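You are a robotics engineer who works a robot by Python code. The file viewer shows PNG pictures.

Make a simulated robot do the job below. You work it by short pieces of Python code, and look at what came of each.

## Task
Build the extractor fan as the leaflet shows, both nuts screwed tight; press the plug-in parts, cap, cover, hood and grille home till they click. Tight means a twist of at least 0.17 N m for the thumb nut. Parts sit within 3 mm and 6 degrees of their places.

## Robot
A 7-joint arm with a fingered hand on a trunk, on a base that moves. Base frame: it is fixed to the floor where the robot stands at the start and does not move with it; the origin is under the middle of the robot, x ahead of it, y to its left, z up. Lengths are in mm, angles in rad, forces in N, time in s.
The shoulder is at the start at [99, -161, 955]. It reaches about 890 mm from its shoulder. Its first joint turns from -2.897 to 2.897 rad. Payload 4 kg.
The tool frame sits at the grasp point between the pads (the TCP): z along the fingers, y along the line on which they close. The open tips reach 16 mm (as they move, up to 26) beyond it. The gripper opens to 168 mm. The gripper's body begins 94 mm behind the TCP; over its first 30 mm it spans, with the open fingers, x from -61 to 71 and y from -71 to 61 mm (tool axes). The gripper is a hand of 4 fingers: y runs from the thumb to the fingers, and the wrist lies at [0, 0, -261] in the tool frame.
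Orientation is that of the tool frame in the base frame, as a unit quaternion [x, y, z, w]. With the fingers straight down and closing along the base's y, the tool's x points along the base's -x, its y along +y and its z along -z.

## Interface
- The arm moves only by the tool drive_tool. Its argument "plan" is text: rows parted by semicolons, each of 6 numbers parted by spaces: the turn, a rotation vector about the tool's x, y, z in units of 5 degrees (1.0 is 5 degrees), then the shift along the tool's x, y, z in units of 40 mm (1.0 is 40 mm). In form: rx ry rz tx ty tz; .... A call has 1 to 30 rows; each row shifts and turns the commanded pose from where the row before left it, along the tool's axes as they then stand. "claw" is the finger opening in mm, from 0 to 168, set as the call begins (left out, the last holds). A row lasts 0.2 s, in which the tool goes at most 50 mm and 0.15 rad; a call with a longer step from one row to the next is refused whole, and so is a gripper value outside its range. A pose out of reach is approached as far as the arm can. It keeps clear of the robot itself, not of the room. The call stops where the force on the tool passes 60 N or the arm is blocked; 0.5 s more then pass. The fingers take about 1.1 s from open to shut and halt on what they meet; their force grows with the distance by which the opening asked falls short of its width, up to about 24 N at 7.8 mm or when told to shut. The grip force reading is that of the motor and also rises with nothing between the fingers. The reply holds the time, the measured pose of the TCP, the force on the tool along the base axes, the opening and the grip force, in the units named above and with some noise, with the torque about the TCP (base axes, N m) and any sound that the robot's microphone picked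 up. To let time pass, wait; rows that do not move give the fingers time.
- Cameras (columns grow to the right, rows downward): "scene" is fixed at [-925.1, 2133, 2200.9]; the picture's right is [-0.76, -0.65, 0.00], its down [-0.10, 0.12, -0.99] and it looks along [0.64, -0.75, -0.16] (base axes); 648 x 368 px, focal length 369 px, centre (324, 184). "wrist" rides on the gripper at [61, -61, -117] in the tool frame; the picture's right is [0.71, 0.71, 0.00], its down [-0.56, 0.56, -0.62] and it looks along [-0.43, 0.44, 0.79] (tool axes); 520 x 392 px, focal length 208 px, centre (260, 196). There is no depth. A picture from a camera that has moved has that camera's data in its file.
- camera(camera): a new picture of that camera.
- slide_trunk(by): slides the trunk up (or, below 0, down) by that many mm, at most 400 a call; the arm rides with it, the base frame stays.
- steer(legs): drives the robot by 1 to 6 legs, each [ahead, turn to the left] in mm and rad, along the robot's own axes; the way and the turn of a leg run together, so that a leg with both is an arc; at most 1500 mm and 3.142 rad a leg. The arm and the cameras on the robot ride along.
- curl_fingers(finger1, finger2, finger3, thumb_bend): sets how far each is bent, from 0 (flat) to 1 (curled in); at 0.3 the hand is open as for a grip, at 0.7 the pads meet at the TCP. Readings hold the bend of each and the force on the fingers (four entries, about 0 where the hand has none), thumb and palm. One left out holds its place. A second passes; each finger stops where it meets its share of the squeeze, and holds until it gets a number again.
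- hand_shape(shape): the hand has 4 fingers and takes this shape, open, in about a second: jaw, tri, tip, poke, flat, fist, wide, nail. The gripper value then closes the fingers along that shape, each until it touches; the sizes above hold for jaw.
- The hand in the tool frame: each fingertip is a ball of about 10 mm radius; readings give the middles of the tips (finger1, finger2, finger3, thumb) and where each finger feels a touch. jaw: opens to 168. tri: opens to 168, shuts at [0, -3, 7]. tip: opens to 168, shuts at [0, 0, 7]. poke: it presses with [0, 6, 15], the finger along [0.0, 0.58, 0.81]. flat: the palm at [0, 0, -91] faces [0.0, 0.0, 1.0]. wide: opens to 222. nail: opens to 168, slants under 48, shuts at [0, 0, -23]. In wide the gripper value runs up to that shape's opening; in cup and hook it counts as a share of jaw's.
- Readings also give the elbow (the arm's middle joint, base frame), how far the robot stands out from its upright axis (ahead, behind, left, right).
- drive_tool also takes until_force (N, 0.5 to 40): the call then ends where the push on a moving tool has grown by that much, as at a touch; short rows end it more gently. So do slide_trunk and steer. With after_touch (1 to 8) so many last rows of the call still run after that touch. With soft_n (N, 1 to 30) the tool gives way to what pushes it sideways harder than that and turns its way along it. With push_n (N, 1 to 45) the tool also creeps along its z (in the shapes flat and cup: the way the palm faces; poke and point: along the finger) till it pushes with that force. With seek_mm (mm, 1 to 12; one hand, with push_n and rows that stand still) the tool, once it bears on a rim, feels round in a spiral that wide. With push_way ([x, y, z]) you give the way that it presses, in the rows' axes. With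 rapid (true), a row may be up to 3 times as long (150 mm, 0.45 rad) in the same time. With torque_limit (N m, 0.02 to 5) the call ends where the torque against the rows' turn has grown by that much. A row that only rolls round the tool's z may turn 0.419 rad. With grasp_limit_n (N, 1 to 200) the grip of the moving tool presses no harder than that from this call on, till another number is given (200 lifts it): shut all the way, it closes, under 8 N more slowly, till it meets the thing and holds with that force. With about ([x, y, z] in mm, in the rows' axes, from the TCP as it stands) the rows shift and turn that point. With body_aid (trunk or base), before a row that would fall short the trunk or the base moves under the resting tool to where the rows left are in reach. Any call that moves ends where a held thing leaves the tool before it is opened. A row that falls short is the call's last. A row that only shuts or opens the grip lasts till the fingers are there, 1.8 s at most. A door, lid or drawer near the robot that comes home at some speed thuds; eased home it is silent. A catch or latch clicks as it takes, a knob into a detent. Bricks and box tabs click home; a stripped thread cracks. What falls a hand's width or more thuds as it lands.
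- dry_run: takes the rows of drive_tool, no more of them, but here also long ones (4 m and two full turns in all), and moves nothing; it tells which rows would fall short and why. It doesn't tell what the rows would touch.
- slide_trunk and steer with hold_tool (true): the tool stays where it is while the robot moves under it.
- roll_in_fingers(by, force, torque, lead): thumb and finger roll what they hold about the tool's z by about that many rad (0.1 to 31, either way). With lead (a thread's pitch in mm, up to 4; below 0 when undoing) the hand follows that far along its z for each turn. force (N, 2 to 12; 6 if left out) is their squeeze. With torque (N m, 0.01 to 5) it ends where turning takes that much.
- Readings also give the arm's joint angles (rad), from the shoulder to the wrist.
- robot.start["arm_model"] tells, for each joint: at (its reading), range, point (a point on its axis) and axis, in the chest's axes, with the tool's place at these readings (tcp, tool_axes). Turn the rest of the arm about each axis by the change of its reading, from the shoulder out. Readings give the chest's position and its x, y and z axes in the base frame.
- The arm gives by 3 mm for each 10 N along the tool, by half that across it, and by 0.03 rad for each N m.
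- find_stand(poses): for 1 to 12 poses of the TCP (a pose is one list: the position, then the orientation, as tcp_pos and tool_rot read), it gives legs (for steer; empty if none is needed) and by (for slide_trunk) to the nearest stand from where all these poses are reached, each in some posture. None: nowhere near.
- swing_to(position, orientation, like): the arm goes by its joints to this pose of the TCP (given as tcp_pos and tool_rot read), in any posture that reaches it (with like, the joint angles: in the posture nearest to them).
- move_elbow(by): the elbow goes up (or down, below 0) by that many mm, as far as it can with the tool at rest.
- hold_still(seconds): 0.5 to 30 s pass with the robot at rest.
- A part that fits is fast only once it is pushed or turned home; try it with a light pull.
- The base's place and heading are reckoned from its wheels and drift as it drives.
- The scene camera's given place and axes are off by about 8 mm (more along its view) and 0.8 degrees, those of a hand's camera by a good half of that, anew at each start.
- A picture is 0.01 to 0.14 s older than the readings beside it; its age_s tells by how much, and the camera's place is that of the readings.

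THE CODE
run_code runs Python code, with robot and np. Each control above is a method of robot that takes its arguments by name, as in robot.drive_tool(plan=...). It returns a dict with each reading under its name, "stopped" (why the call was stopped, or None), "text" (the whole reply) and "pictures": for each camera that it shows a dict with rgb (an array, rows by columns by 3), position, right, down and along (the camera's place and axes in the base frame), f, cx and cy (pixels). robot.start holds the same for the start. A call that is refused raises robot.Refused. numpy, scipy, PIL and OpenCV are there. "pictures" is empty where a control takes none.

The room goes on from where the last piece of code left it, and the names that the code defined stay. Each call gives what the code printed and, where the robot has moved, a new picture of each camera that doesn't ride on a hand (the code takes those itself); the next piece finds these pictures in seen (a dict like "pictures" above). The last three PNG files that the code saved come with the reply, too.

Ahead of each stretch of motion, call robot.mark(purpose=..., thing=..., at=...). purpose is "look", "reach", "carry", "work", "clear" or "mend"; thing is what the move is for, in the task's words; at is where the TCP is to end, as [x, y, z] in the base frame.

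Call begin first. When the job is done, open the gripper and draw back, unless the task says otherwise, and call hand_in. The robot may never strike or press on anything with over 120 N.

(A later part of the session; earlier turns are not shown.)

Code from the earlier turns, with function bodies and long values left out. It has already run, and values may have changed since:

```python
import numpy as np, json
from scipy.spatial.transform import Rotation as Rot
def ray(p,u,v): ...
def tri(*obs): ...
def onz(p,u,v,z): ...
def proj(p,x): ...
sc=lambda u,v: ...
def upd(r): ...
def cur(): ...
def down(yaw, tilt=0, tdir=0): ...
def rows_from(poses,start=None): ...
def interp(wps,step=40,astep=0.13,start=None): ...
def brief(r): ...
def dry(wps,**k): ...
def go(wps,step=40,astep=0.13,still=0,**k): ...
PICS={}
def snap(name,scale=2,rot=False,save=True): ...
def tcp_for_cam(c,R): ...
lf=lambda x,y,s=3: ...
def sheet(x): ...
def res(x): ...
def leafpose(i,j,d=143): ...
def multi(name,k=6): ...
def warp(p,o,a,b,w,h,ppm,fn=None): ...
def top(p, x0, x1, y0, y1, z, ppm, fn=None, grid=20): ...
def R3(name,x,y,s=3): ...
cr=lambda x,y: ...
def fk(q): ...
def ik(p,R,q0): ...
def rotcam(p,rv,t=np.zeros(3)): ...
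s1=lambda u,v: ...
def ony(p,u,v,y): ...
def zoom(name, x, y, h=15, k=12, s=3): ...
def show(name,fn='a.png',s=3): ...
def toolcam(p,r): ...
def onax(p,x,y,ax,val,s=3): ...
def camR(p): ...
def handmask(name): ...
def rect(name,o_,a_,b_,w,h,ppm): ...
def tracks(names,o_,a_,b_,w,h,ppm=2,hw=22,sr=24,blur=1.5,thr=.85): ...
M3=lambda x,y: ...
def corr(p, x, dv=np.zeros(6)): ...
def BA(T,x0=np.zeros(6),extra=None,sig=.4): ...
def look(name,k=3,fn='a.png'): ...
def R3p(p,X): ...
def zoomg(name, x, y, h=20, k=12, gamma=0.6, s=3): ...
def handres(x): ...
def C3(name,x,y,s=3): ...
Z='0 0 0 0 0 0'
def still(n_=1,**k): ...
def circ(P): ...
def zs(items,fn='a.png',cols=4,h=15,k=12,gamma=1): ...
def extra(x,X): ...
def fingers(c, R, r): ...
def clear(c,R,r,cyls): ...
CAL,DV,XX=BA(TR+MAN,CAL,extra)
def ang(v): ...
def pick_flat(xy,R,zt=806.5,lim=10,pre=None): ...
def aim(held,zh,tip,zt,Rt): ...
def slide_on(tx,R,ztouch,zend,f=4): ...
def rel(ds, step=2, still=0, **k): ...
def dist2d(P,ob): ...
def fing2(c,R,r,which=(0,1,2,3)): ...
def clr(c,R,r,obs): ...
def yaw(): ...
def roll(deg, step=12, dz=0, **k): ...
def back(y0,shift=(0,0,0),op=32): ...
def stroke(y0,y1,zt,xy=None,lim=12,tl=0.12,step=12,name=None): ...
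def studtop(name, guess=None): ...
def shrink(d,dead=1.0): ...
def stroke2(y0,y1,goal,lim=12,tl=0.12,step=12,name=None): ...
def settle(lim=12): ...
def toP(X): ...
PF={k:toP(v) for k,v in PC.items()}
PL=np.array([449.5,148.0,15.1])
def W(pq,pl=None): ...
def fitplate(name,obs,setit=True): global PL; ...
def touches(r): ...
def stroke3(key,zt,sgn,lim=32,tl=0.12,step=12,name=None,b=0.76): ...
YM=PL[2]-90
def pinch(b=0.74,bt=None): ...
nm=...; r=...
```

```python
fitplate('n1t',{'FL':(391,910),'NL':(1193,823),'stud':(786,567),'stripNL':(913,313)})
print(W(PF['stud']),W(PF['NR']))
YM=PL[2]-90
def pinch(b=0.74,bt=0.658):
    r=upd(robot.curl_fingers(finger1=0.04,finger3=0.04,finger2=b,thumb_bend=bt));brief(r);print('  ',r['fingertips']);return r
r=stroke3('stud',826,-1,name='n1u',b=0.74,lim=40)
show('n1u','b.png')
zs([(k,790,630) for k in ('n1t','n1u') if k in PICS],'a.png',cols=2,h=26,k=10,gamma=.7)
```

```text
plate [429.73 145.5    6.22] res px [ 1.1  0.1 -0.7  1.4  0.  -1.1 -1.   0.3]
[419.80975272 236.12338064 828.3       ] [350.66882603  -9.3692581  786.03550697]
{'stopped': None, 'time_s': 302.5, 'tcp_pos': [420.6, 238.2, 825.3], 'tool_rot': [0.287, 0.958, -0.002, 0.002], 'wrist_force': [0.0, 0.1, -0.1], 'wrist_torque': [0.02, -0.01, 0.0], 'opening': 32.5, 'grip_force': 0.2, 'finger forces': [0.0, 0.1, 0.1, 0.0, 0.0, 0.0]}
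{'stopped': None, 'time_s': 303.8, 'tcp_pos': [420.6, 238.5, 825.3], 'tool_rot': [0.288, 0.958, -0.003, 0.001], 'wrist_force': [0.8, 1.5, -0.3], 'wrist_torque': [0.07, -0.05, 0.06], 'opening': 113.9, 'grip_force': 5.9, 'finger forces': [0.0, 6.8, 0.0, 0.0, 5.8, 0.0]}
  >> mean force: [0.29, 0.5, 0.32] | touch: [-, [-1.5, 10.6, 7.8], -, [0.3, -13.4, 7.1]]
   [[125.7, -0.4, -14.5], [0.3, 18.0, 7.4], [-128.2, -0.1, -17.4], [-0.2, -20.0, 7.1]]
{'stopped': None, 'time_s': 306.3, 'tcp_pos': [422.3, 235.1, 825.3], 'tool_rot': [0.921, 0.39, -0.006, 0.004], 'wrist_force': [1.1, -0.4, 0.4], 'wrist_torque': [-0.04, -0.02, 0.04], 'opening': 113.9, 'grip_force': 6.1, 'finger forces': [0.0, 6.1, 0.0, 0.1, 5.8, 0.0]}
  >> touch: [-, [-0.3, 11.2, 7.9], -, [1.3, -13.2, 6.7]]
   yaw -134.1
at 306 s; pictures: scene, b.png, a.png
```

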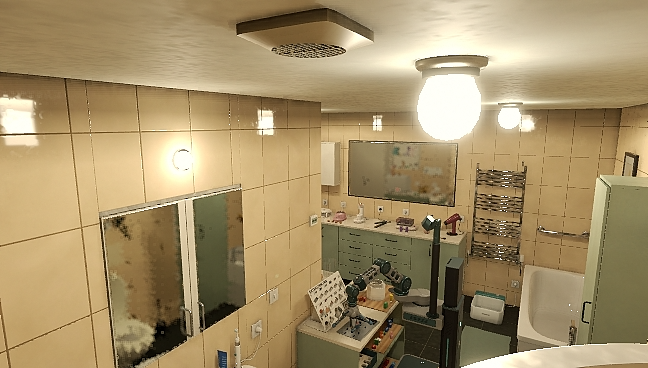

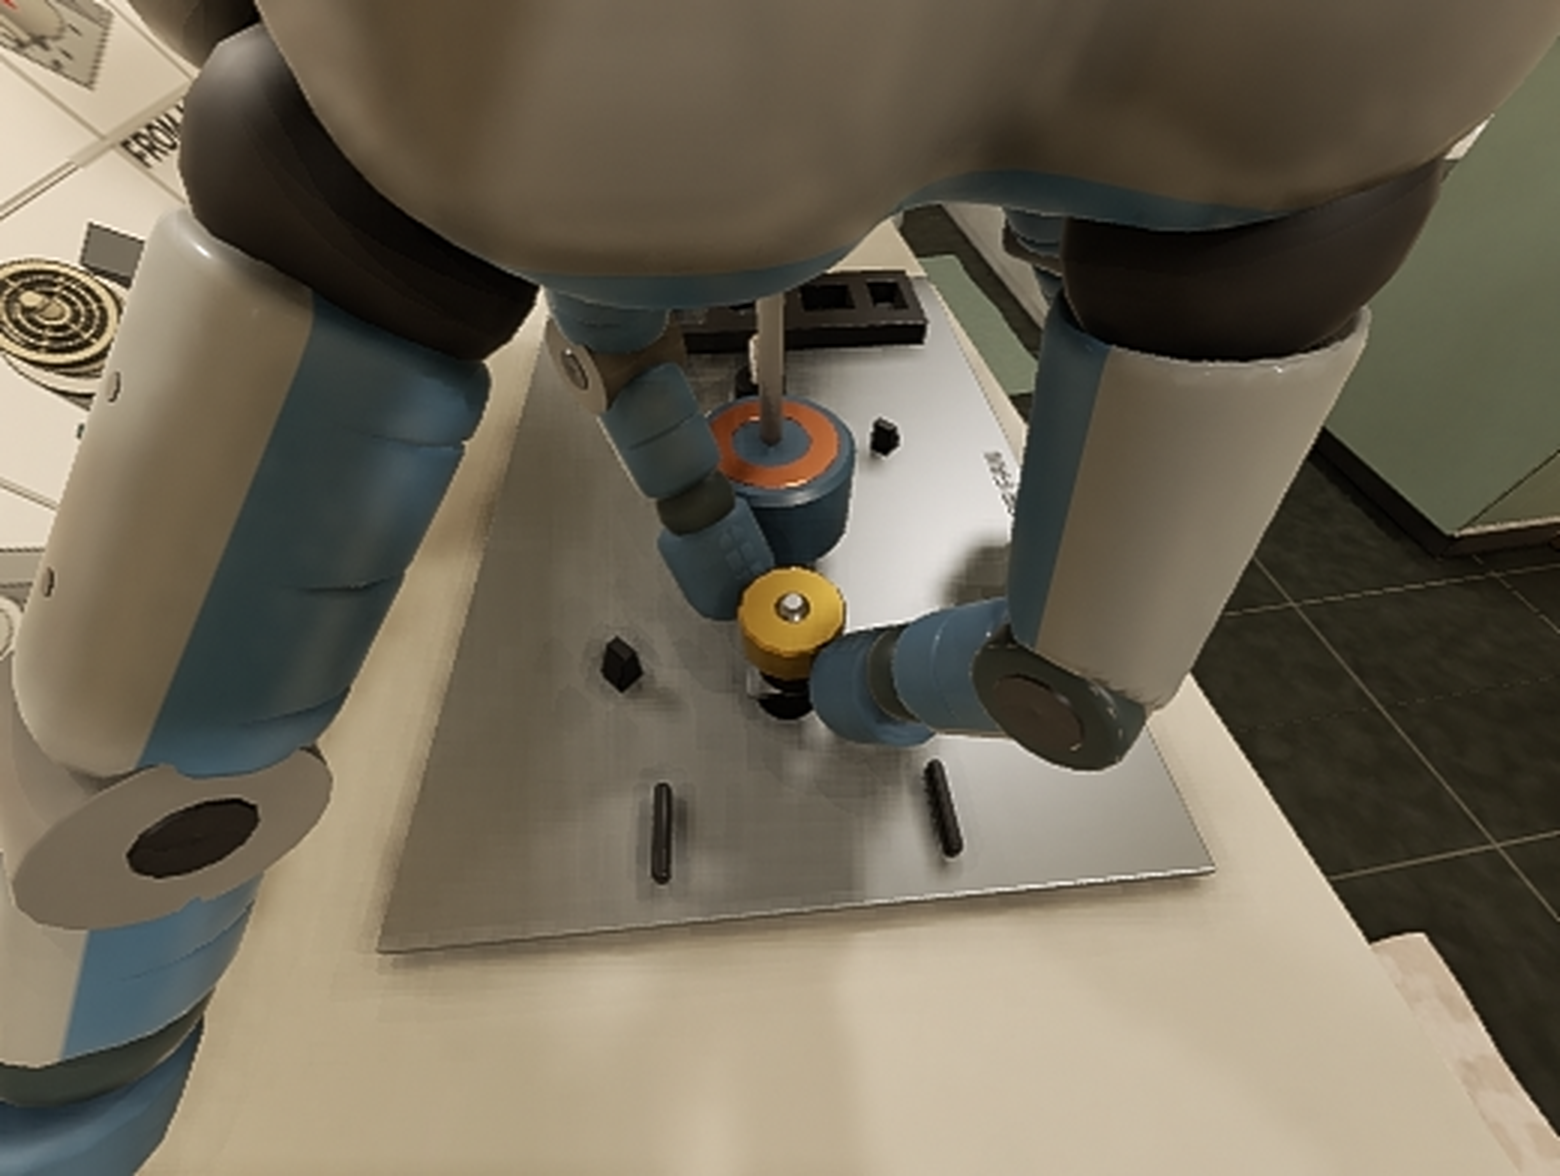

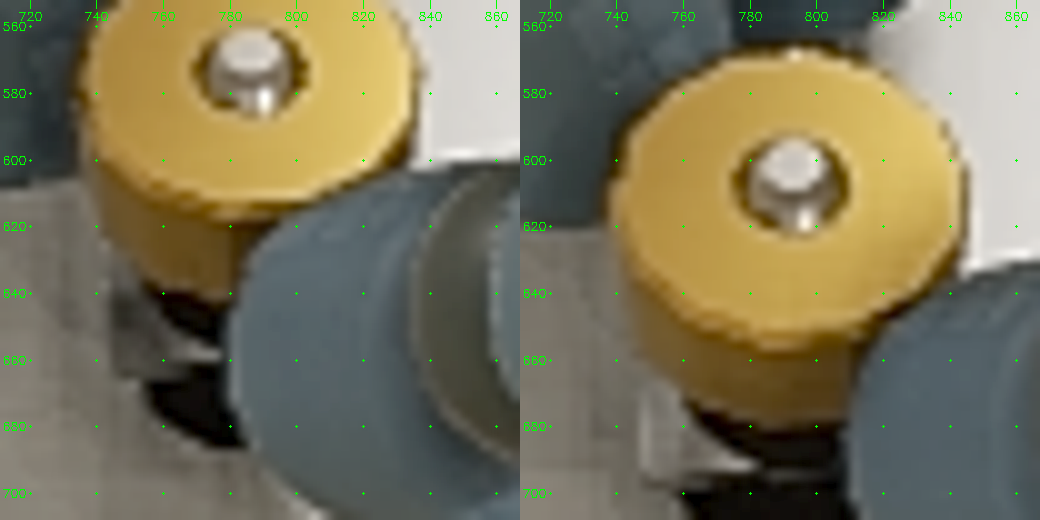

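```python
def pinch(b=0.75,bt=0.667):
    r=upd(robot.curl_fingers(finger1=0.04,finger3=0.04,finger2=b,thumb_bend=bt));brief(r);print('  ',r['fingertips']);return r
PL[:2]+=[0.7,0.5]
done=[]
for nm in ('n1v','n1w'):
    r=stroke3('stud',825.5,-1,name=nm,b=0.75,lim=48,tl=0.10);done.append(nm)
    if r['stopped'] or r['wrist_torque'][2]>0.09:break
show(nm,'b.png')
zs([(k,790,630) for k in ['n1u']+done],'a.png',cols=3,h=26,k=10,gamma=.7)
```

```text
{'stopped': None, 'time_s': 308.1, 'tcp_pos': [419.4, 236.2, 826.1], 'tool_rot': [0.288, 0.958, -0.007, 0.0], 'wrist_force': [-0.7, -0.7, 0.1], 'wrist_torque': [-0.02, -0.01, 0.01], 'opening': 32.1, 'grip_force': 0.0, 'finger forces': [0.1, 0.0, 0.1, 0.0, 0.0, 0.0]}
{'stopped': None, 'time_s': 309.3, 'tcp_pos': [420.5, 234.9, 825.2], 'tool_rot': [0.291, 0.957, -0.006, 0.0], 'wrist_force': [-0.3, -1.9, 0.1], 'wrist_torque': [0.02, -0.03, -0.01], 'opening': 113.4, 'grip_force': 9.0, 'finger forces': [0.0, 7.7, 0.0, 0.0, 9.7, 0.1]}
  >> mean force: [-0.01, -0.56, 0.2] | touch: [-, [-0.7, 13.4, 8.3], -, [-0.3, -11.5, 5.6]]
   [[124.5, -0.3, -13.8], [0.3, 20.3, 7.6], [-127.3, -0.1, -15.7], [0.2, -18.7, 5.6]]
{'stopped': None, 'time_s': 311.4, 'tcp_pos': [419.4, 238.4, 825.4], 'tool_rot': [0.919, 0.394, -0.005, 0.004], 'wrist_force': [-2.6, -1.0, 0.4], 'wrist_torque': [-0.09, -0.05, 0.03], 'opening': 113.3, 'grip_force': 7.8, 'finger forces': [0.0, 7.4, 0.0, 0.1, 8.7, 0.0]}
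  >> touch: [-, [0.4, 13.2, 7.7], -, [0.1, -10.9, 6.0]]
   yaw -133.6
{'stopped': None, 'time_s': 313.0, 'tcp_pos': [420.9, 237.1, 825.8], 'tool_rot': [0.29, 0.957, -0.003, -0.001], 'wrist_force': [-0.5, 0.0, -0.4], 'wrist_torque': [0.02, 0.07, 0.0], 'opening': 32.0, 'grip_force': 0.1, 'finger forces': [0.1, 0.1, 0.0, 0.0, 0.0, 0.1]}
{'stopped': None, 'time_s': 314.2, 'tcp_pos': [420.0, 236.2, 826.2], 'tool_rot': [0.291, 0.957, -0.004, 0.0], 'wrist_force': [-2.7, -3.9, 0.6], 'wrist_torque': [0.06, -0.02, -0.04], 'opening': 113.2, 'grip_force': 11.0, 'finger forces': [0.0, 8.3, 0.0, 0.0, 13.6, 0.0]}
  >> mean force: [-1.42, -2.07, 0.45] | touch: [-, [0.9, 12.7, 7.7], -, [-1.1, -12.8, 5.3]]
   [[125.6, 0.3, -13.5], [-0.1, 19.6, 7.9], [-127.5, -0.3, -16.4], [0.1, -18.7, 6.0]]
{'stopped': None, 'time_s': 316.3, 'tcp_pos': [418.7, 236.6, 825.6], 'tool_rot': [0.919, 0.393, -0.004, 0.004], 'wrist_force': [-3.0, 1.4, 0.0], 'wrist_torque': [-0.03, -0.05, 0.01], 'opening': 113.1, 'grip_force': 9.9, 'finger forces': [0.1, 8.2, 0.1, 0.1, 11.2, 0.1]}
  >> touch: [-, [1.4, 13.9, 7.6], -, [-0.9, -11.1, 4.3]]
   yaw -133.7
at 316 s; pictures: scene, b.png, a.png
```

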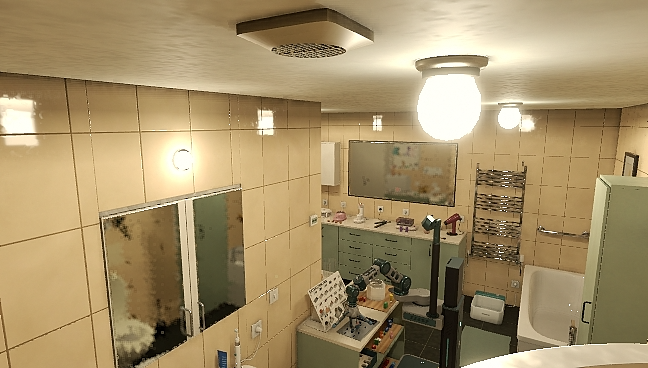

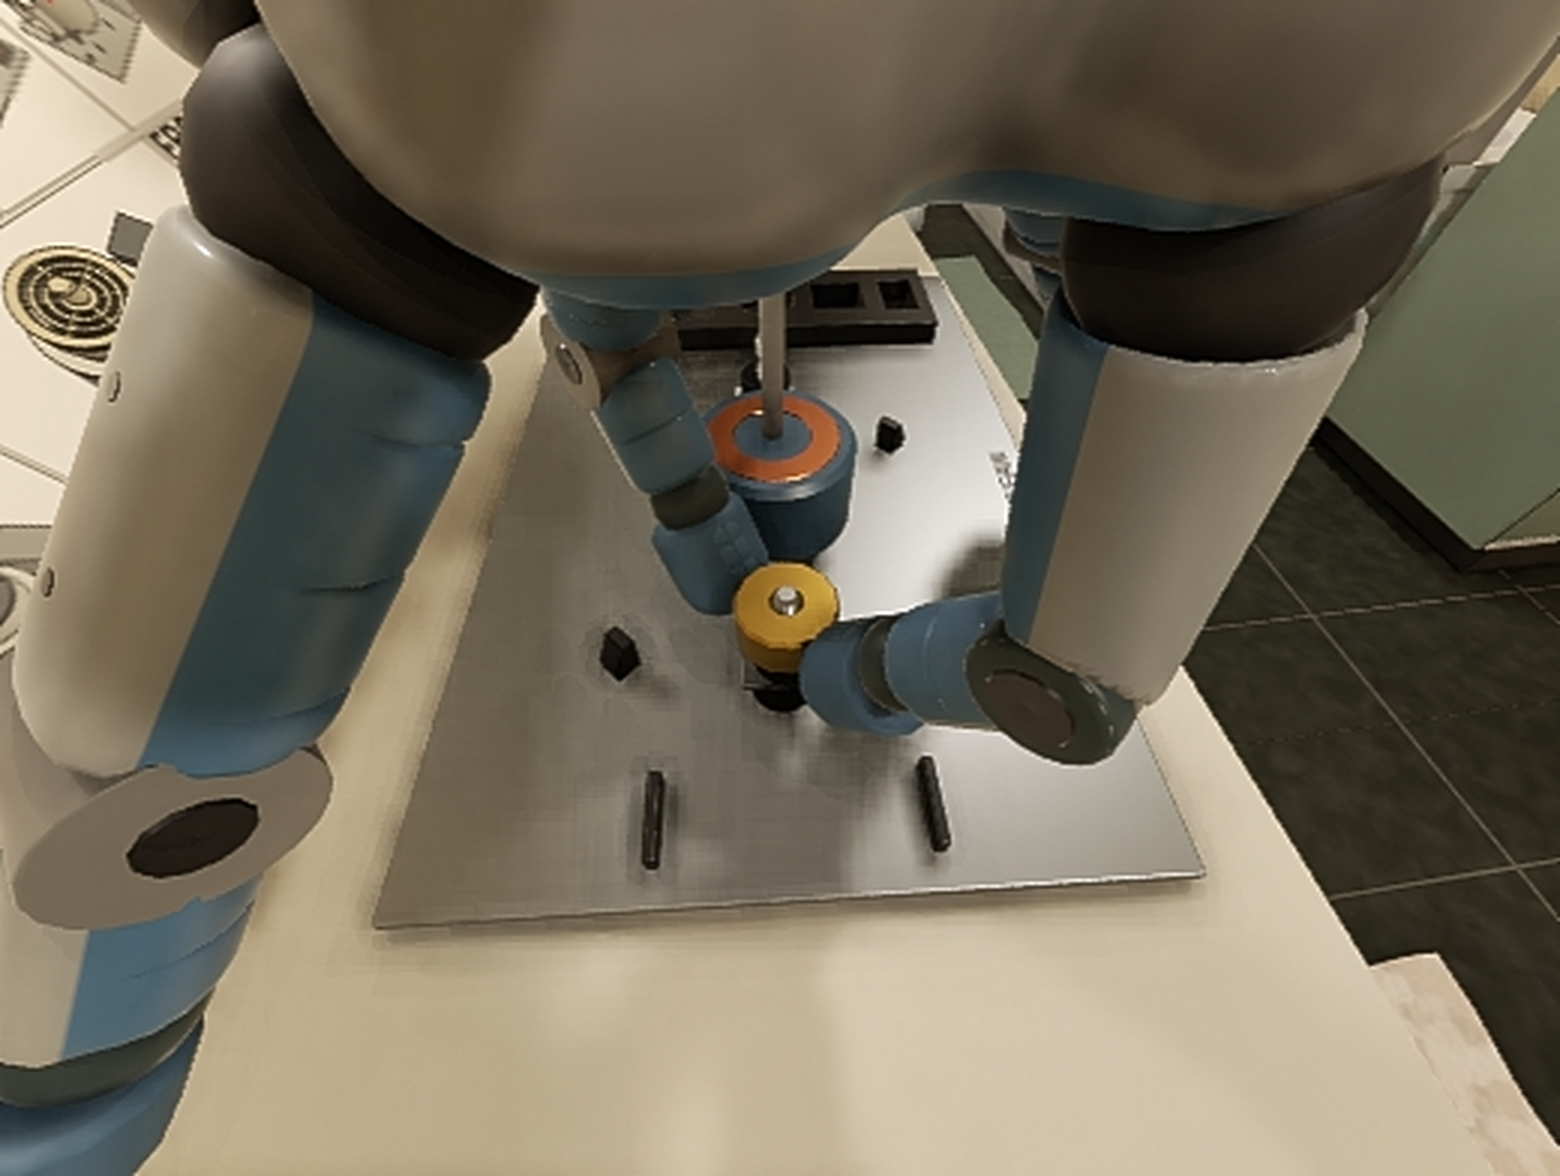

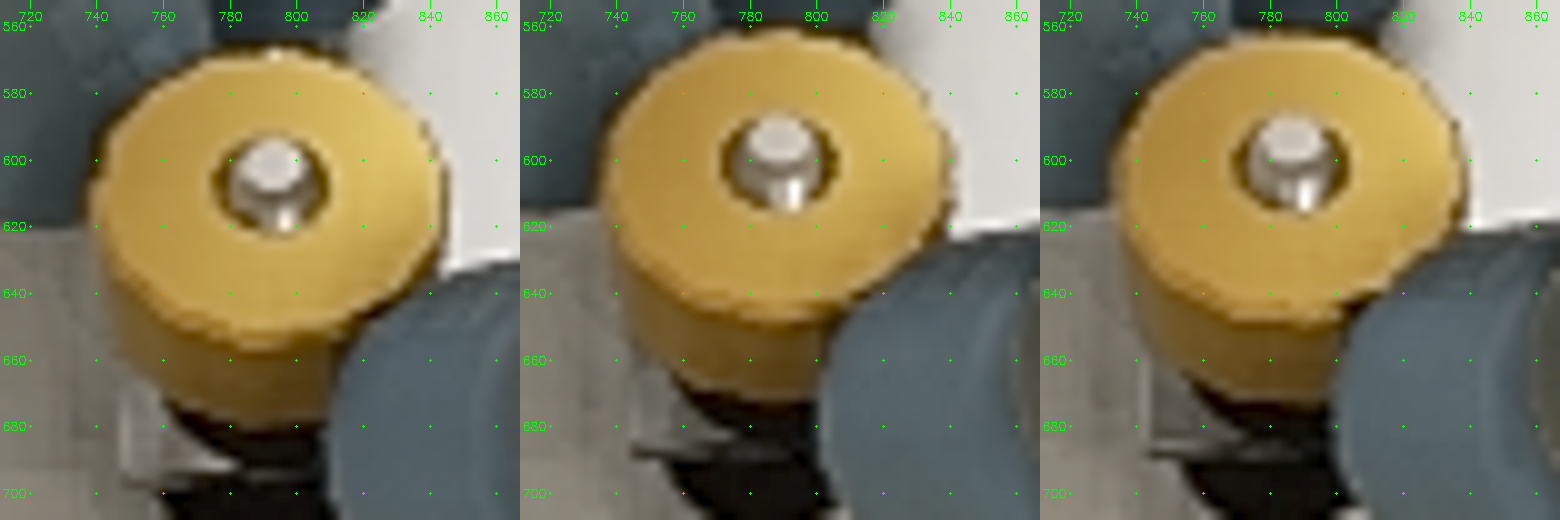

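```python
fitplate('n1w',{'FL':(373,927),'NL':(1206,876),'stud':(786,594),'stripNL':(935,321)})
YM=PL[2]-90
pc=corr(PICS['n1w'],CAL);S_=W(PF['stud']);u_=(pc['position']-S_)*[1,1,0];u_/=np.linalg.norm(u_)
print({(rr,z):R3p(pc,np.r_[S_[:2],z]+u_*rr)[1] for rr,z in ((0,828.3),(13,825),(13,812.3),(9,800.3),(9,785.5))})
def pinch(b=0.75,bt=0.663):
    r=upd(robot.curl_fingers(finger1=0.04,finger3=0.04,finger2=b,thumb_bend=bt));brief(r);return r
done=[]
for nm in ('n1x','n1y','n1z'):
    r=stroke3('stud',825,-1,name=nm,b=0.75,lim=48,tl=0.10);done.append(nm)
    if r['stopped'] or r['wrist_torque'][2]>0.08:break
show(nm,'b.png')
zs([(k,790,630) for k in done],'a.png',cols=3,h=26,k=10,gamma=.7)
```

```text
plate [428.19 144.77   5.12] res px [ 0.9  0.1 -0.3  1.4 -0.2 -0.9 -0.9 -1. ]
{(0, 828.3): np.float64(597.0), (13, 825): np.float64(653.0), (13, 812.3): np.float64(682.0), (9, 800.3): np.float64(692.0), (9, 785.5): np.float64(718.0)}
{'stopped': None, 'time_s': 317.8, 'tcp_pos': [422.0, 236.9, 826.4], 'tool_rot': [0.298, 0.955, -0.002, 0.0], 'wrist_force': [-0.9, -0.2, 0.5], 'wrist_torque': [0.02, 0.03, 0.0], 'opening': 33.2, 'grip_force': 0.1, 'finger forces': [0.0, 0.0, 0.0, 0.0, 0.1, 0.1]}
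{'stopped': None, 'time_s': 319.1, 'tcp_pos': [422.5, 234.9, 825.4], 'tool_rot': [0.302, 0.953, -0.005, 0.0], 'wrist_force': [-1.5, -4.6, -0.1], 'wrist_torque': [0.04, -0.02, 0.02], 'opening': 113.3, 'grip_force': 8.3, 'finger forces': [0.0, 6.6, 0.1, 0.1, 11.2, 0.0]}
  >> mean force: [-1.04, -2.27, 0.84] | touch: [-, [2.5, 13.0, 7.9], -, [2.0, -11.4, 6.5]]
{'stopped': None, 'time_s': 321.3, 'tcp_pos': [418.1, 237.1, 826.1], 'tool_rot': [0.922, 0.387, -0.004, 0.004], 'wrist_force': [-1.8, -0.2, 1.2], 'wrist_torque': [-0.03, -0.08, 0.07], 'opening': 113.3, 'grip_force': 8.3, 'finger forces': [0.1, 8.5, 0.1, 0.0, 8.5, 0.0]}
  >> touch: [-, [1.3, 13.8, 7.2], -, [-1.1, -10.4, 5.5]]
   yaw -134.5
{'stopped': None, 'time_s': 323.0, 'tcp_pos': [420.1, 237.1, 825.5], 'tool_rot': [0.3, 0.954, -0.004, 0.001], 'wrist_force': [-0.3, -0.4, -0.4], 'wrist_torque': [-0.02, 0.01, 0.01], 'opening': 32.5, 'grip_force': 0.0, 'finger forces': [0.0, 0.1, 0.1, 0.1, 0.1, 0.1]}
{'stopped': None, 'time_s': 324.2, 'tcp_pos': [419.1, 236.6, 825.7], 'tool_rot': [0.303, 0.953, -0.004, 0.001], 'wrist_force': [-2.4, -1.6, 0.4], 'wrist_torque': [0.03, -0.03, 0.03], 'opening': 113.4, 'grip_force': 8.0, 'finger forces': [0.1, 7.4, 0.1, 0.0, 9.9, 0.1]}
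  >> mean force: [-0.74, -0.86, 0.35] | touch: [-, [-1.0, 12.4, 7.8], -, [-2.9, -11.7, 6.8]]
{'stopped': None, 'time_s': 326.4, 'tcp_pos': [419.9, 239.7, 826.0], 'tool_rot': [0.923, 0.384, -0.002, 0.001], 'wrist_force': [-4.0, 3.3, -0.2], 'wrist_torque': [-0.02, 0.05, 0.11], 'opening': 113.2, 'grip_force': 8.8, 'finger forces': [0.0, 6.9, 0.0, 0.0, 11.6, 0.0]}
  >> touch: [-, [-1.5, 13.3, 7.4], -, [-0.7, -10.4, 6.2]]
   yaw -134.8
at 326 s; pictures: scene, b.png, a.png
```

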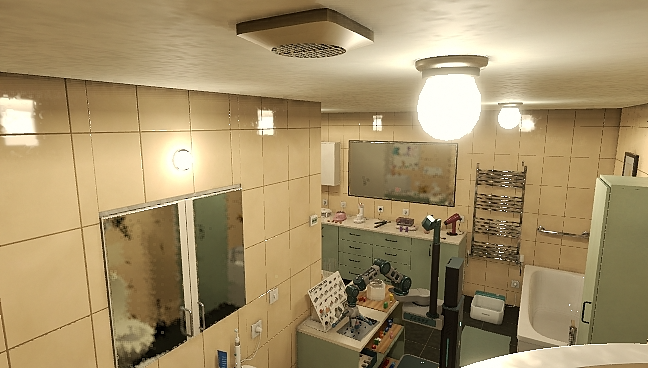

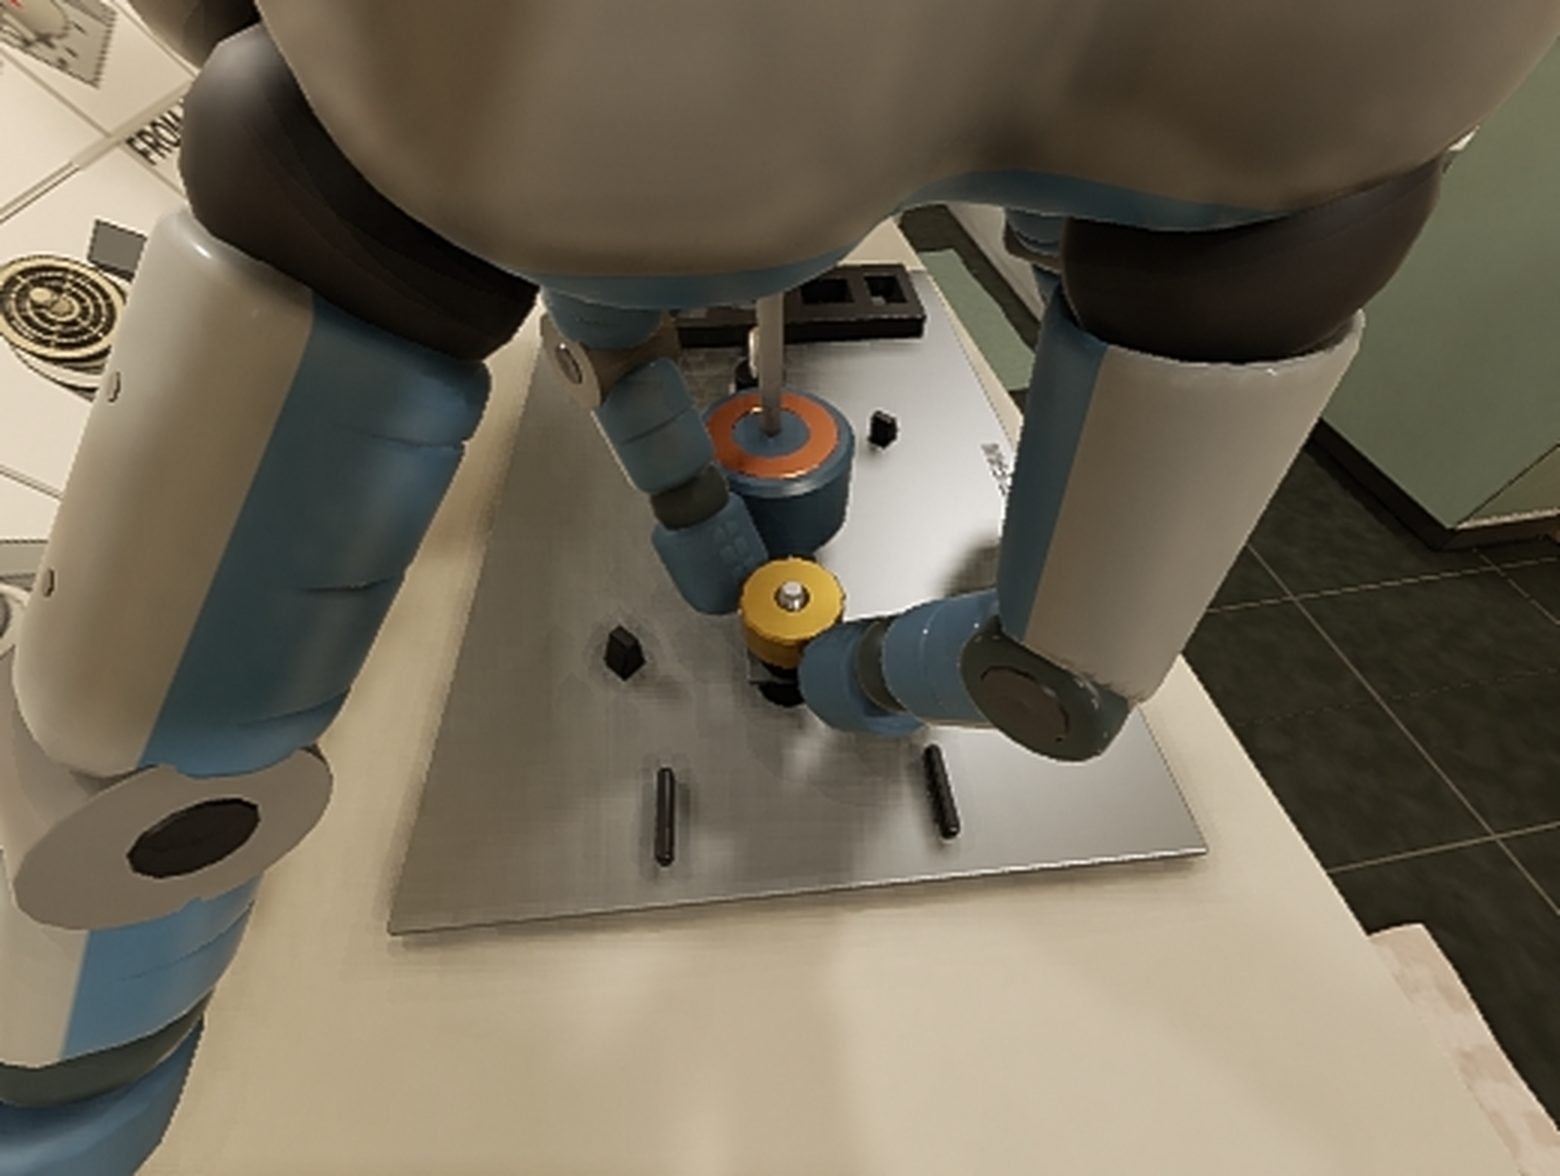

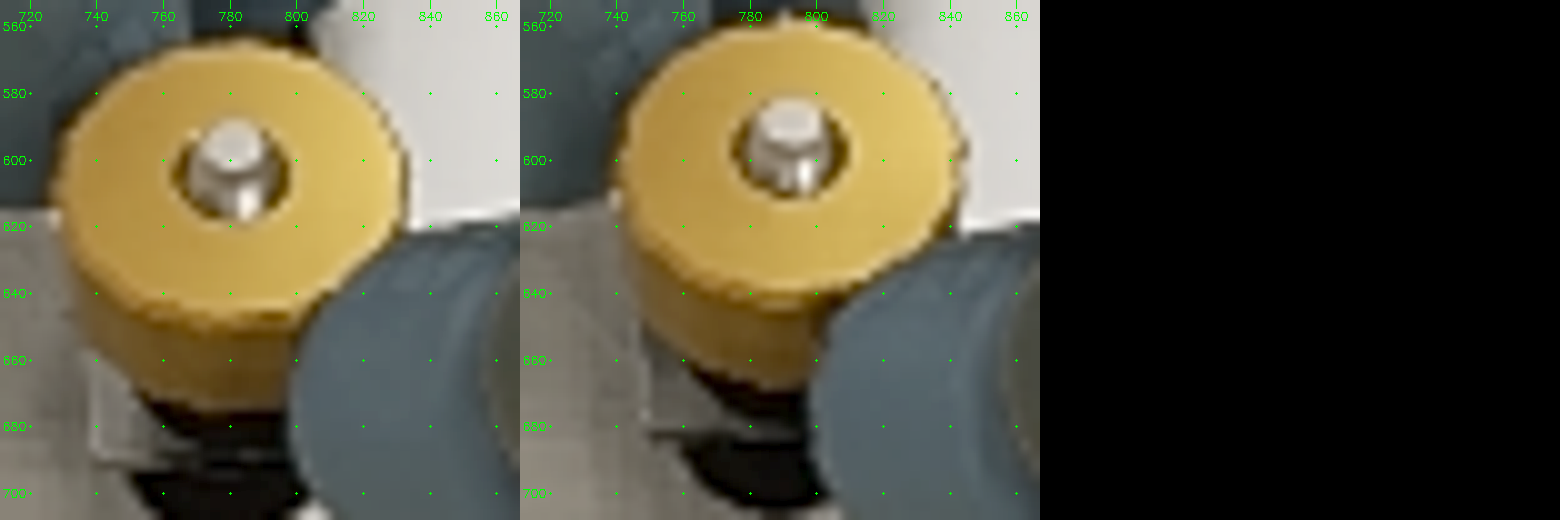

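```python
def tq(k=4):
    v=[]
    for _ in range(k):
        r=upd(robot.drive_tool(plan=Z));v.append(r['wrist_torque'][2])
    print('   torque z',v,round(float(np.mean(v)),3));return np.mean(v)
fitplate('n1y',{'FL':(388,934),'NL':(1208,852),'stud':(792,588),'stripNL':(923,317)})
YM=PL[2]-90
def tighten(key,zt,y0,y1,tl=0.22,lim=22,step=3):
    c,_=cur();d=shrink(np.r_[W(PF[key])[:2],zt]-c,1.0);d[2]=np.sign(d[2])*max(abs(d[2])-1,0)
    r=back(y0,d,33)
    if max(r['finger forces'])>3: raise RuntimeError('touch')
    r=still(5,claw=0,grasp_limit_n=lim);print(r['fingertips'])
    r=roll(yaw()-y1,step=step,torque_limit=tl)
    return r
r=tighten('stud',825.5,YM+50,YM+18)
tq(3)
look('n1z',3,'b.png');
```

```text
plate [428.52 144.5    5.87] res px [ 0.   0.2  0.7  1.1 -0.3 -1.8 -0.8 -0.6]
{'stopped': None, 'time_s': 328.3, 'tcp_pos': [422.2, 234.9, 826.3], 'tool_rot': [0.291, 0.957, -0.006, 0.0], 'wrist_force': [0.0, -0.4, -0.4], 'wrist_torque': [-0.02, 0.07, 0.01], 'opening': 33.3, 'grip_force': 0.0, 'finger forces': [0.1, 0.0, 0.1, 0.1, 0.1, 0.0]}
{'stopped': None, 'time_s': 330.4, 'tcp_pos': [421.8, 233.2, 824.4], 'tool_rot': [0.294, 0.956, -0.005, 0.0], 'wrist_force': [0.1, -0.7, 0.3], 'wrist_torque': [0.03, -0.01, 0.0], 'opening': 21.0, 'grip_force': 22.0, 'finger forces': [0.0, 20.3, 0.0, 0.1, 21.1, 0.0]}
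  >> mean force: [0.18, -0.32, 0.09] | touch: [-, [0.2, 13.0, 5.6], -, [1.6, -11.8, 6.3]]
[[107.6, -0.4, 0.3], [0.6, 19.1, 6.3], [-107.7, 0.4, 0.3], [0.3, -18.0, 6.2]]
{'stopped': None, 'time_s': 333.7, 'tcp_pos': [423.3, 229.5, 824.9], 'tool_rot': [0.542, 0.84, -0.006, 0.002], 'wrist_force': [2.0, -8.8, -0.4], 'wrist_torque': [-0.06, 0.0, 0.11], 'opening': 21.2, 'grip_force': 21.7, 'finger forces': [0.0, 16.0, 0.0, 0.0, 21.7, 0.0]}
  >> touch: [-, [2.6, 11.8, 4.9], -, [1.9, -11.4, 5.5]]
   yaw -65.7
   torque z [0.11, 0.09, 0.04] 0.08
at 335 s; pictures: scene, b.png
```

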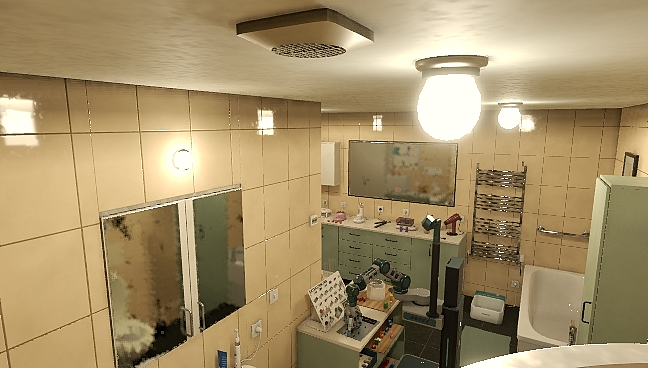

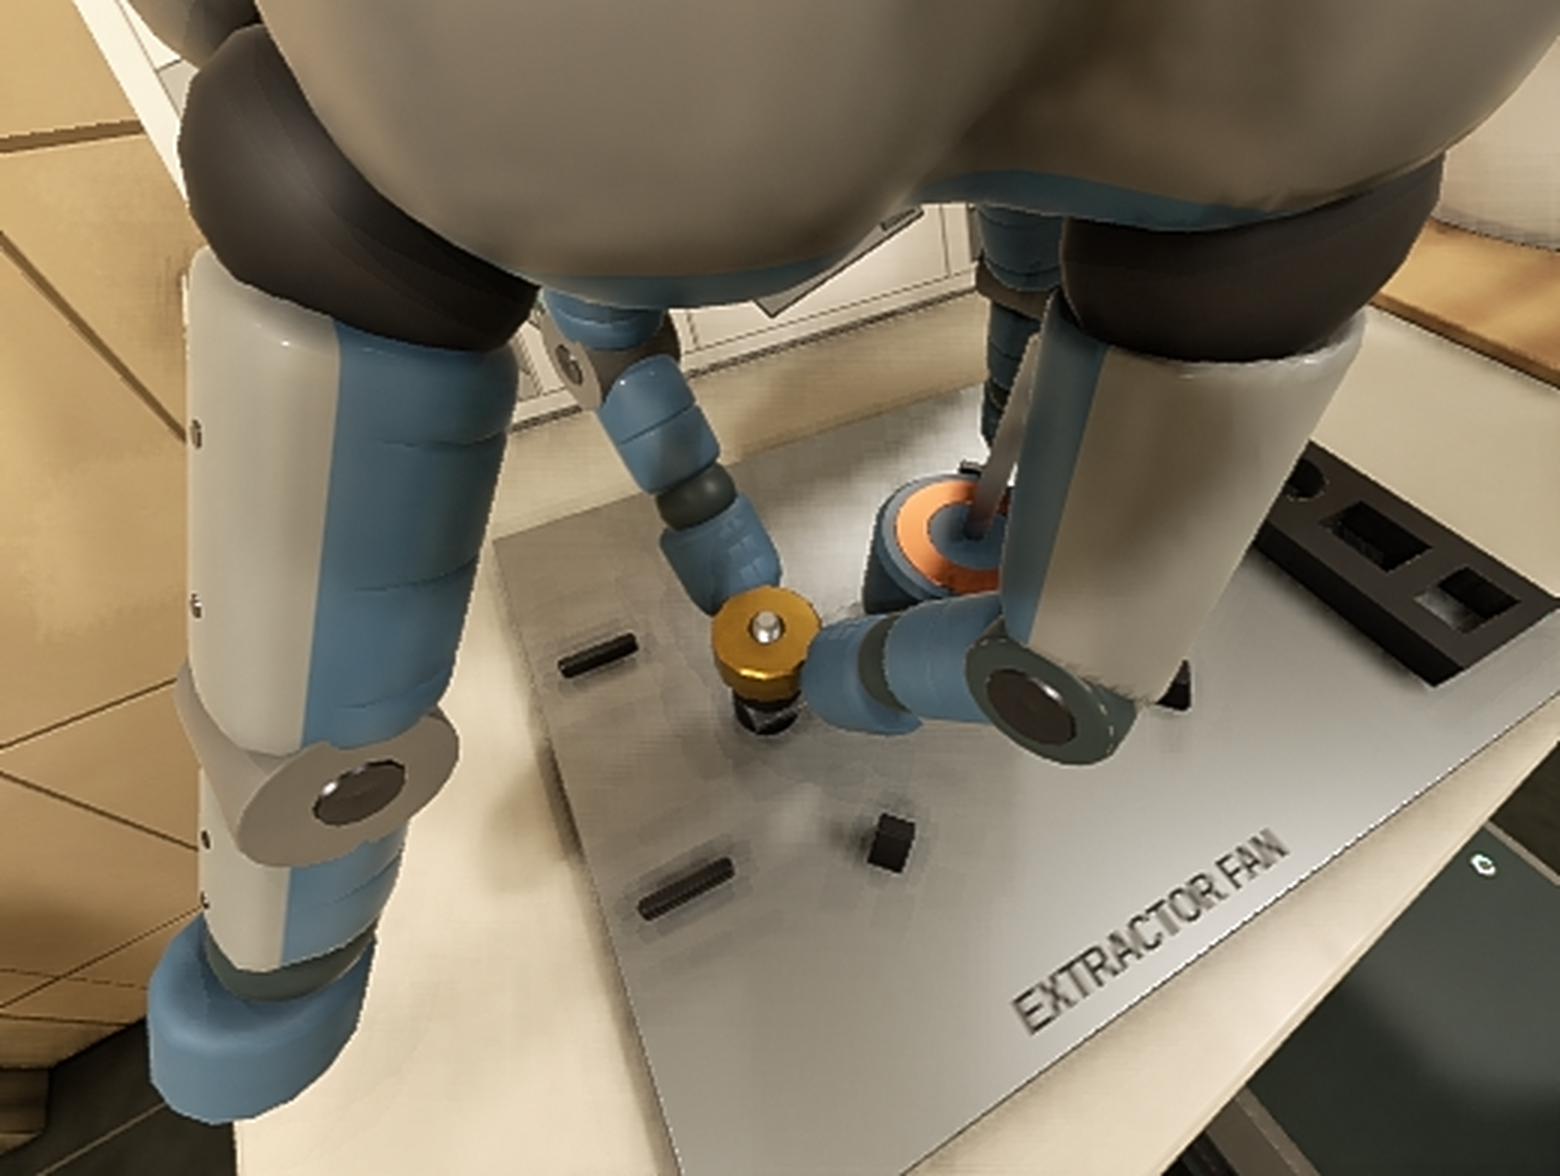

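```python
fitplate('n1z',{'FL':(493,541),'stud':(766,622),'stripNL':(1448,664)},setit=False)
r=still(2,claw=33,grasp_limit_n=56)
c,_=cur();d=shrink(np.r_[W(PF['stud'])[:2],825]-c,1.0);d[2]=0;print(d)
r=back(YM+50,d,33)
look('n1A',2,'b.png');print(studtop(''))
zs([('n1A',790,630)],'a.png',cols=1,h=26,k=10,gamma=.7)
```

```text
plate [430.76 145.55   7.23] res px [ 2.2 -0.1  0.8  1.2 -2.8  1.4]
{'stopped': None, 'time_s': 336.3, 'tcp_pos': [423.2, 229.8, 824.5], 'tool_rot': [0.544, 0.839, -0.006, 0.002], 'wrist_force': [-0.8, 0.3, 0.5], 'wrist_torque': [-0.01, -0.01, 0.0], 'opening': 31.7, 'grip_force': 0.0, 'finger forces': [0.0, 0.0, 0.0, 0.1, 0.1, 0.0]}
  >> mean force: [0.94, -2.73, -0.17]
[-3.45062563  4.5801025   0.        ]
Traceback (most recent call last):
  File "code91", line 5, in <module>
    r=back(YM+50,d,33)
  File "code71", line 6, in back
    r=upd(robot.drive_tool(plan=';'.join(rows),claw=op));brief(r);return r
          ~~~~~~~~~~~~~~~~^^^^^^^^^^^^^^^^^^^^^^^^^^^^^
Refused: row 2 steps farther than a row can; nothing moved
at 336 s; pictures: scene
```

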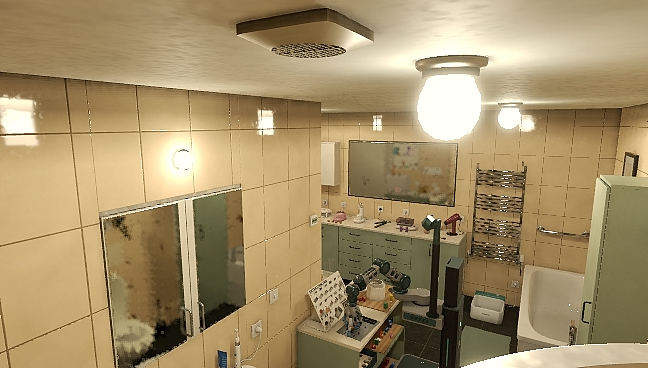

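```python
def back(y0,shift=(0,0,0),op=33,**k):
    _,R=cur();deg=y0-yaw();shift=np.array(shift,float)
    m=int(np.ceil(abs(deg)/20))
    if np.linalg.norm(shift)/m>1.0: m=min(int(np.ceil(abs(deg)/8)),int(np.ceil(np.linalg.norm(shift)))) if abs(deg)/8>m else m
    rows=[Z] if k.pop('first',True) else []
    for i in range(m):
        rows.append('0 0 %.4f %.4f %.4f %.4f'%(-deg/m/5,*(R.inv().apply(shift/m)/40)));R=R*Rot.from_rotvec([0,0,-np.radians(deg/m)])
    r=upd(robot.drive_tool(plan=';'.join(rows),claw=op,**k));brief(r);return r
r=back(YM+50,d,33,first=False)
look('n1A',2,'b.png');print(studtop(''))
zs([('n1A',790,630)],'a.png',cols=1,h=26,k=10,gamma=.7)
```

```text
{'stopped': None, 'time_s': 337.6, 'tcp_pos': [417.9, 238.1, 825.8], 'tool_rot': [0.293, 0.956, -0.004, 0.0], 'wrist_force': [0.3, 0.2, -0.5], 'wrist_torque': [-0.01, -0.04, 0.01], 'opening': 30.3, 'grip_force': 0.1, 'finger forces': [0.0, 0.8, 0.1, 0.0, 0.1, 0.0]}
  >> touch: [-, [-1.7, 12.1, 5.0], -, -]
[788. 599.]
at 338 s; pictures: scene, b.png, a.png
```

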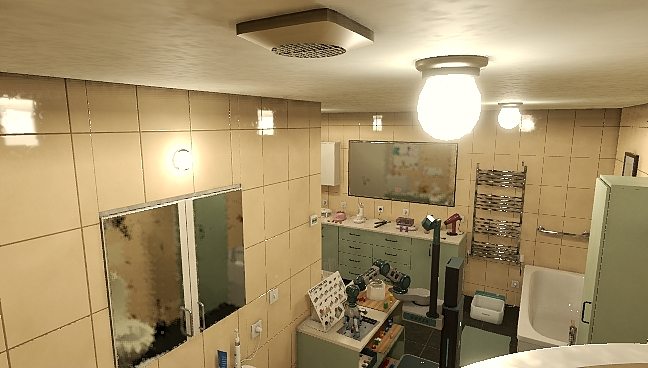

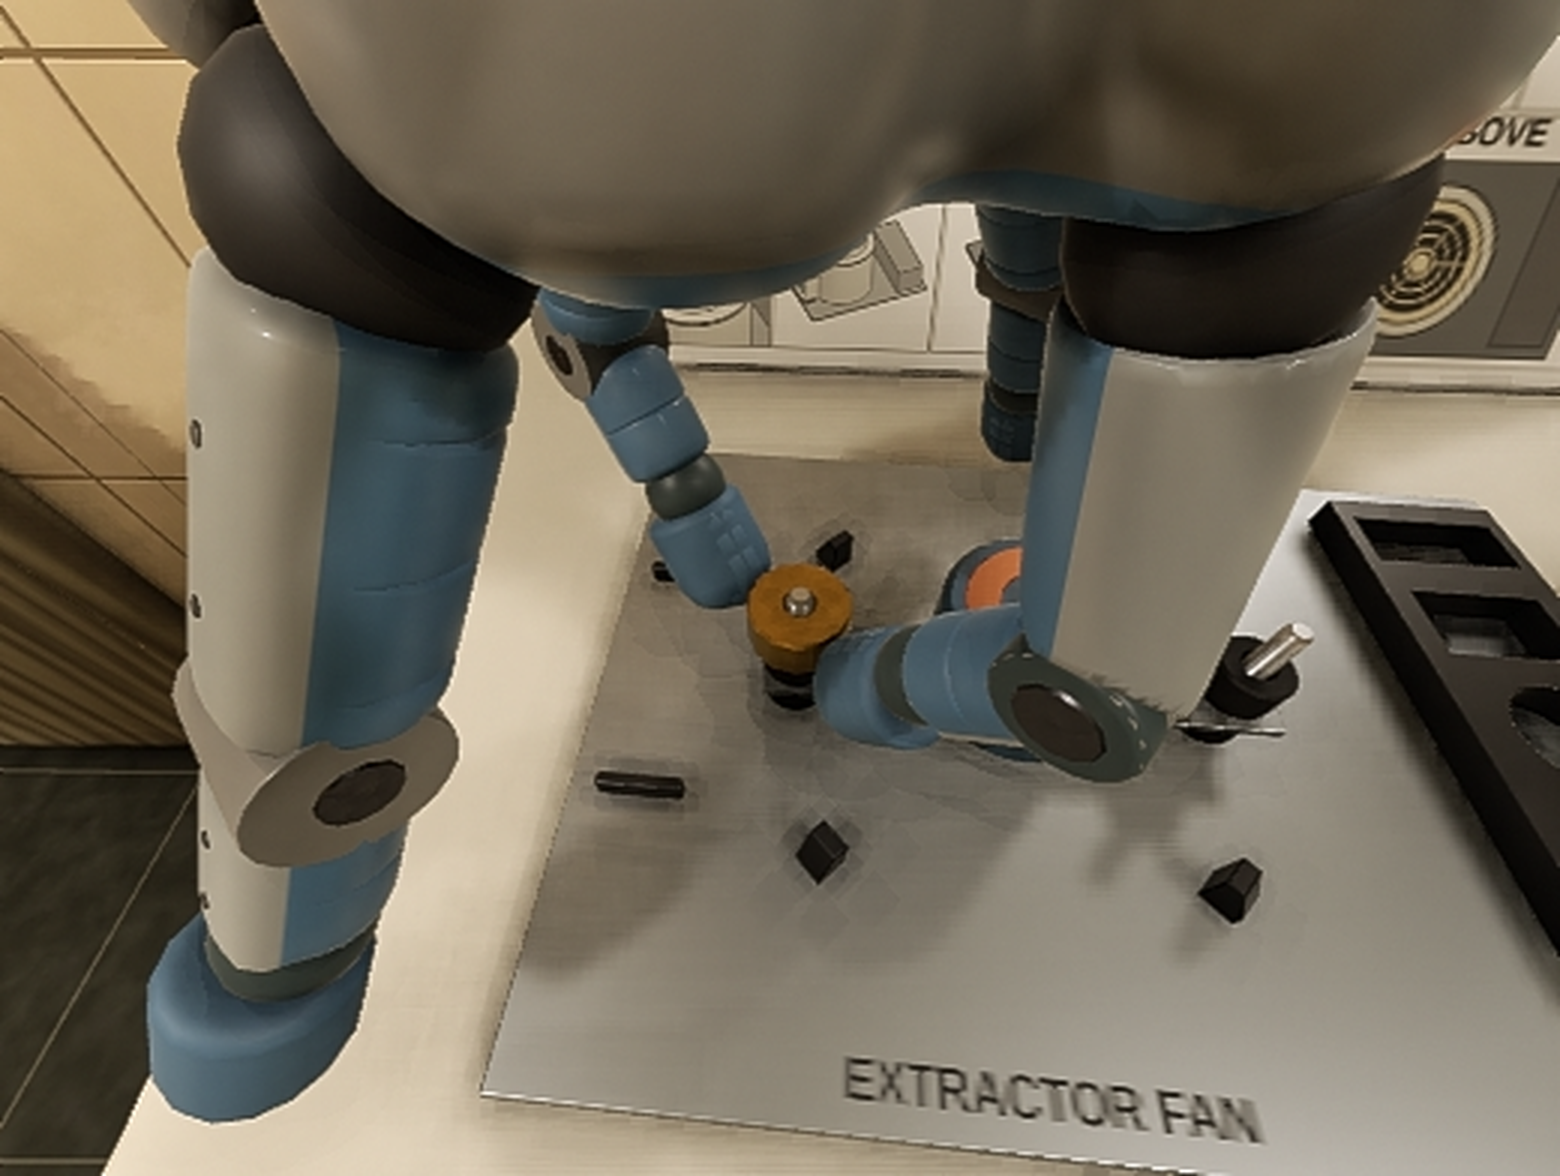

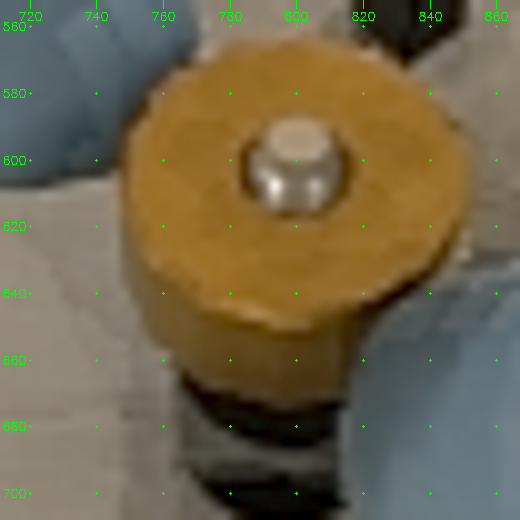

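```python
r=rel([(1.2,-1.5,0,2)],claw=37,still=2);print(r['fingertips'])
look('n1B',2,None);print(studtop(''))
zs([('n1B',790,630)],'a.png',cols=1,h=26,k=10,gamma=.7)
```

```text
{'stopped': None, 'time_s': 338.7, 'tcp_pos': [419.1, 237.6, 826.0], 'tool_rot': [0.293, 0.956, -0.004, 0.0], 'wrist_force': [-0.2, 0.9, 0.7], 'wrist_torque': [-0.02, 0.01, 0.0], 'opening': 36.3, 'grip_force': 0.2, 'finger forces': [0.1, 0.1, 0.0, 0.1, 0.0, 0.0]}
  >> mean force: [-0.38, -0.04, -0.17]
[[123.7, -0.7, -11.6], [0.2, 28.0, 6.5], [-123.3, -0.2, -11.5], [0.5, -26.8, 6.7]]
[788. 600.]
at 339 s; pictures: scene, a.png
```

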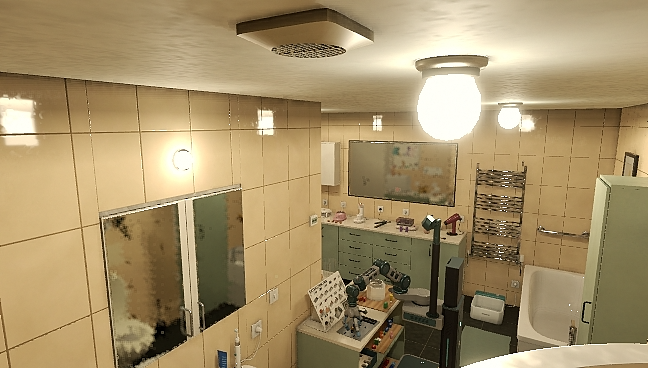

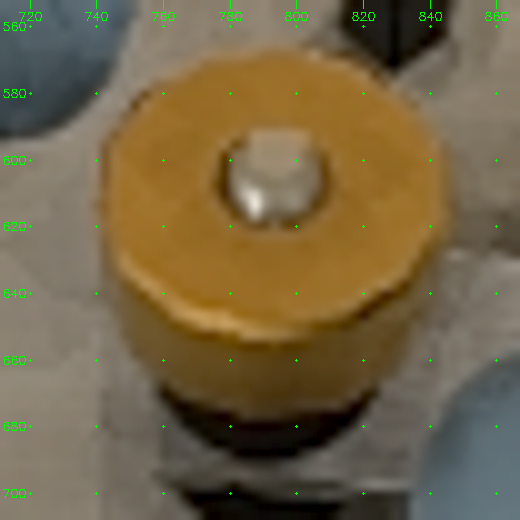

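```python
r=pinch(0.76,0.672);t=r['touch'];print(r['fingertips'])
ey=(t[1][1]+t[3][1])/2
r=roll(yaw()-(YM-50),step=7,dz=0.1,torque_limit=0.2,about=[-1.5,round(ey,1),0])
tq(4)
look('n1C',2,'b.png');
```

```text
{'stopped': None, 'time_s': 340.0, 'tcp_pos': [418.3, 234.8, 827.5], 'tool_rot': [0.293, 0.956, -0.005, -0.001], 'wrist_force': [-2.2, -4.7, 0.5], 'wrist_torque': [0.06, -0.01, -0.06], 'opening': 117.0, 'grip_force': 10.4, 'finger forces': [0.1, 7.4, 0.1, 0.0, 12.7, 0.0]}
  >> mean force: [-1.33, -2.16, 0.79] | touch: [-, [0.5, 14.5, 7.9], -, [-1.0, -10.7, 6.5]]
[[128.4, 0.3, -17.0], [-0.4, 21.4, 6.8], [-125.7, -0.3, -13.6], [0.4, -16.5, 7.5]]
{'stopped': None, 'time_s': 344.1, 'tcp_pos': [421.6, 243.9, 826.0], 'tool_rot': [0.92, 0.392, 0.0, 0.002], 'wrist_force': [-1.1, 7.1, -0.5], 'wrist_torque': [0.02, -0.03, 0.06], 'opening': 116.6, 'grip_force': 9.4, 'finger forces': [0.1, 8.0, 0.0, 0.1, 10.3, 0.1]}
  >> touch: [-, [-2.9, 16.7, 8.0], -, [-3.2, -7.4, 5.4]]
   yaw -133.8
   torque z [0.08, 0.12, 0.07, 0.08] 0.088
at 345 s; pictures: scene, b.png
```

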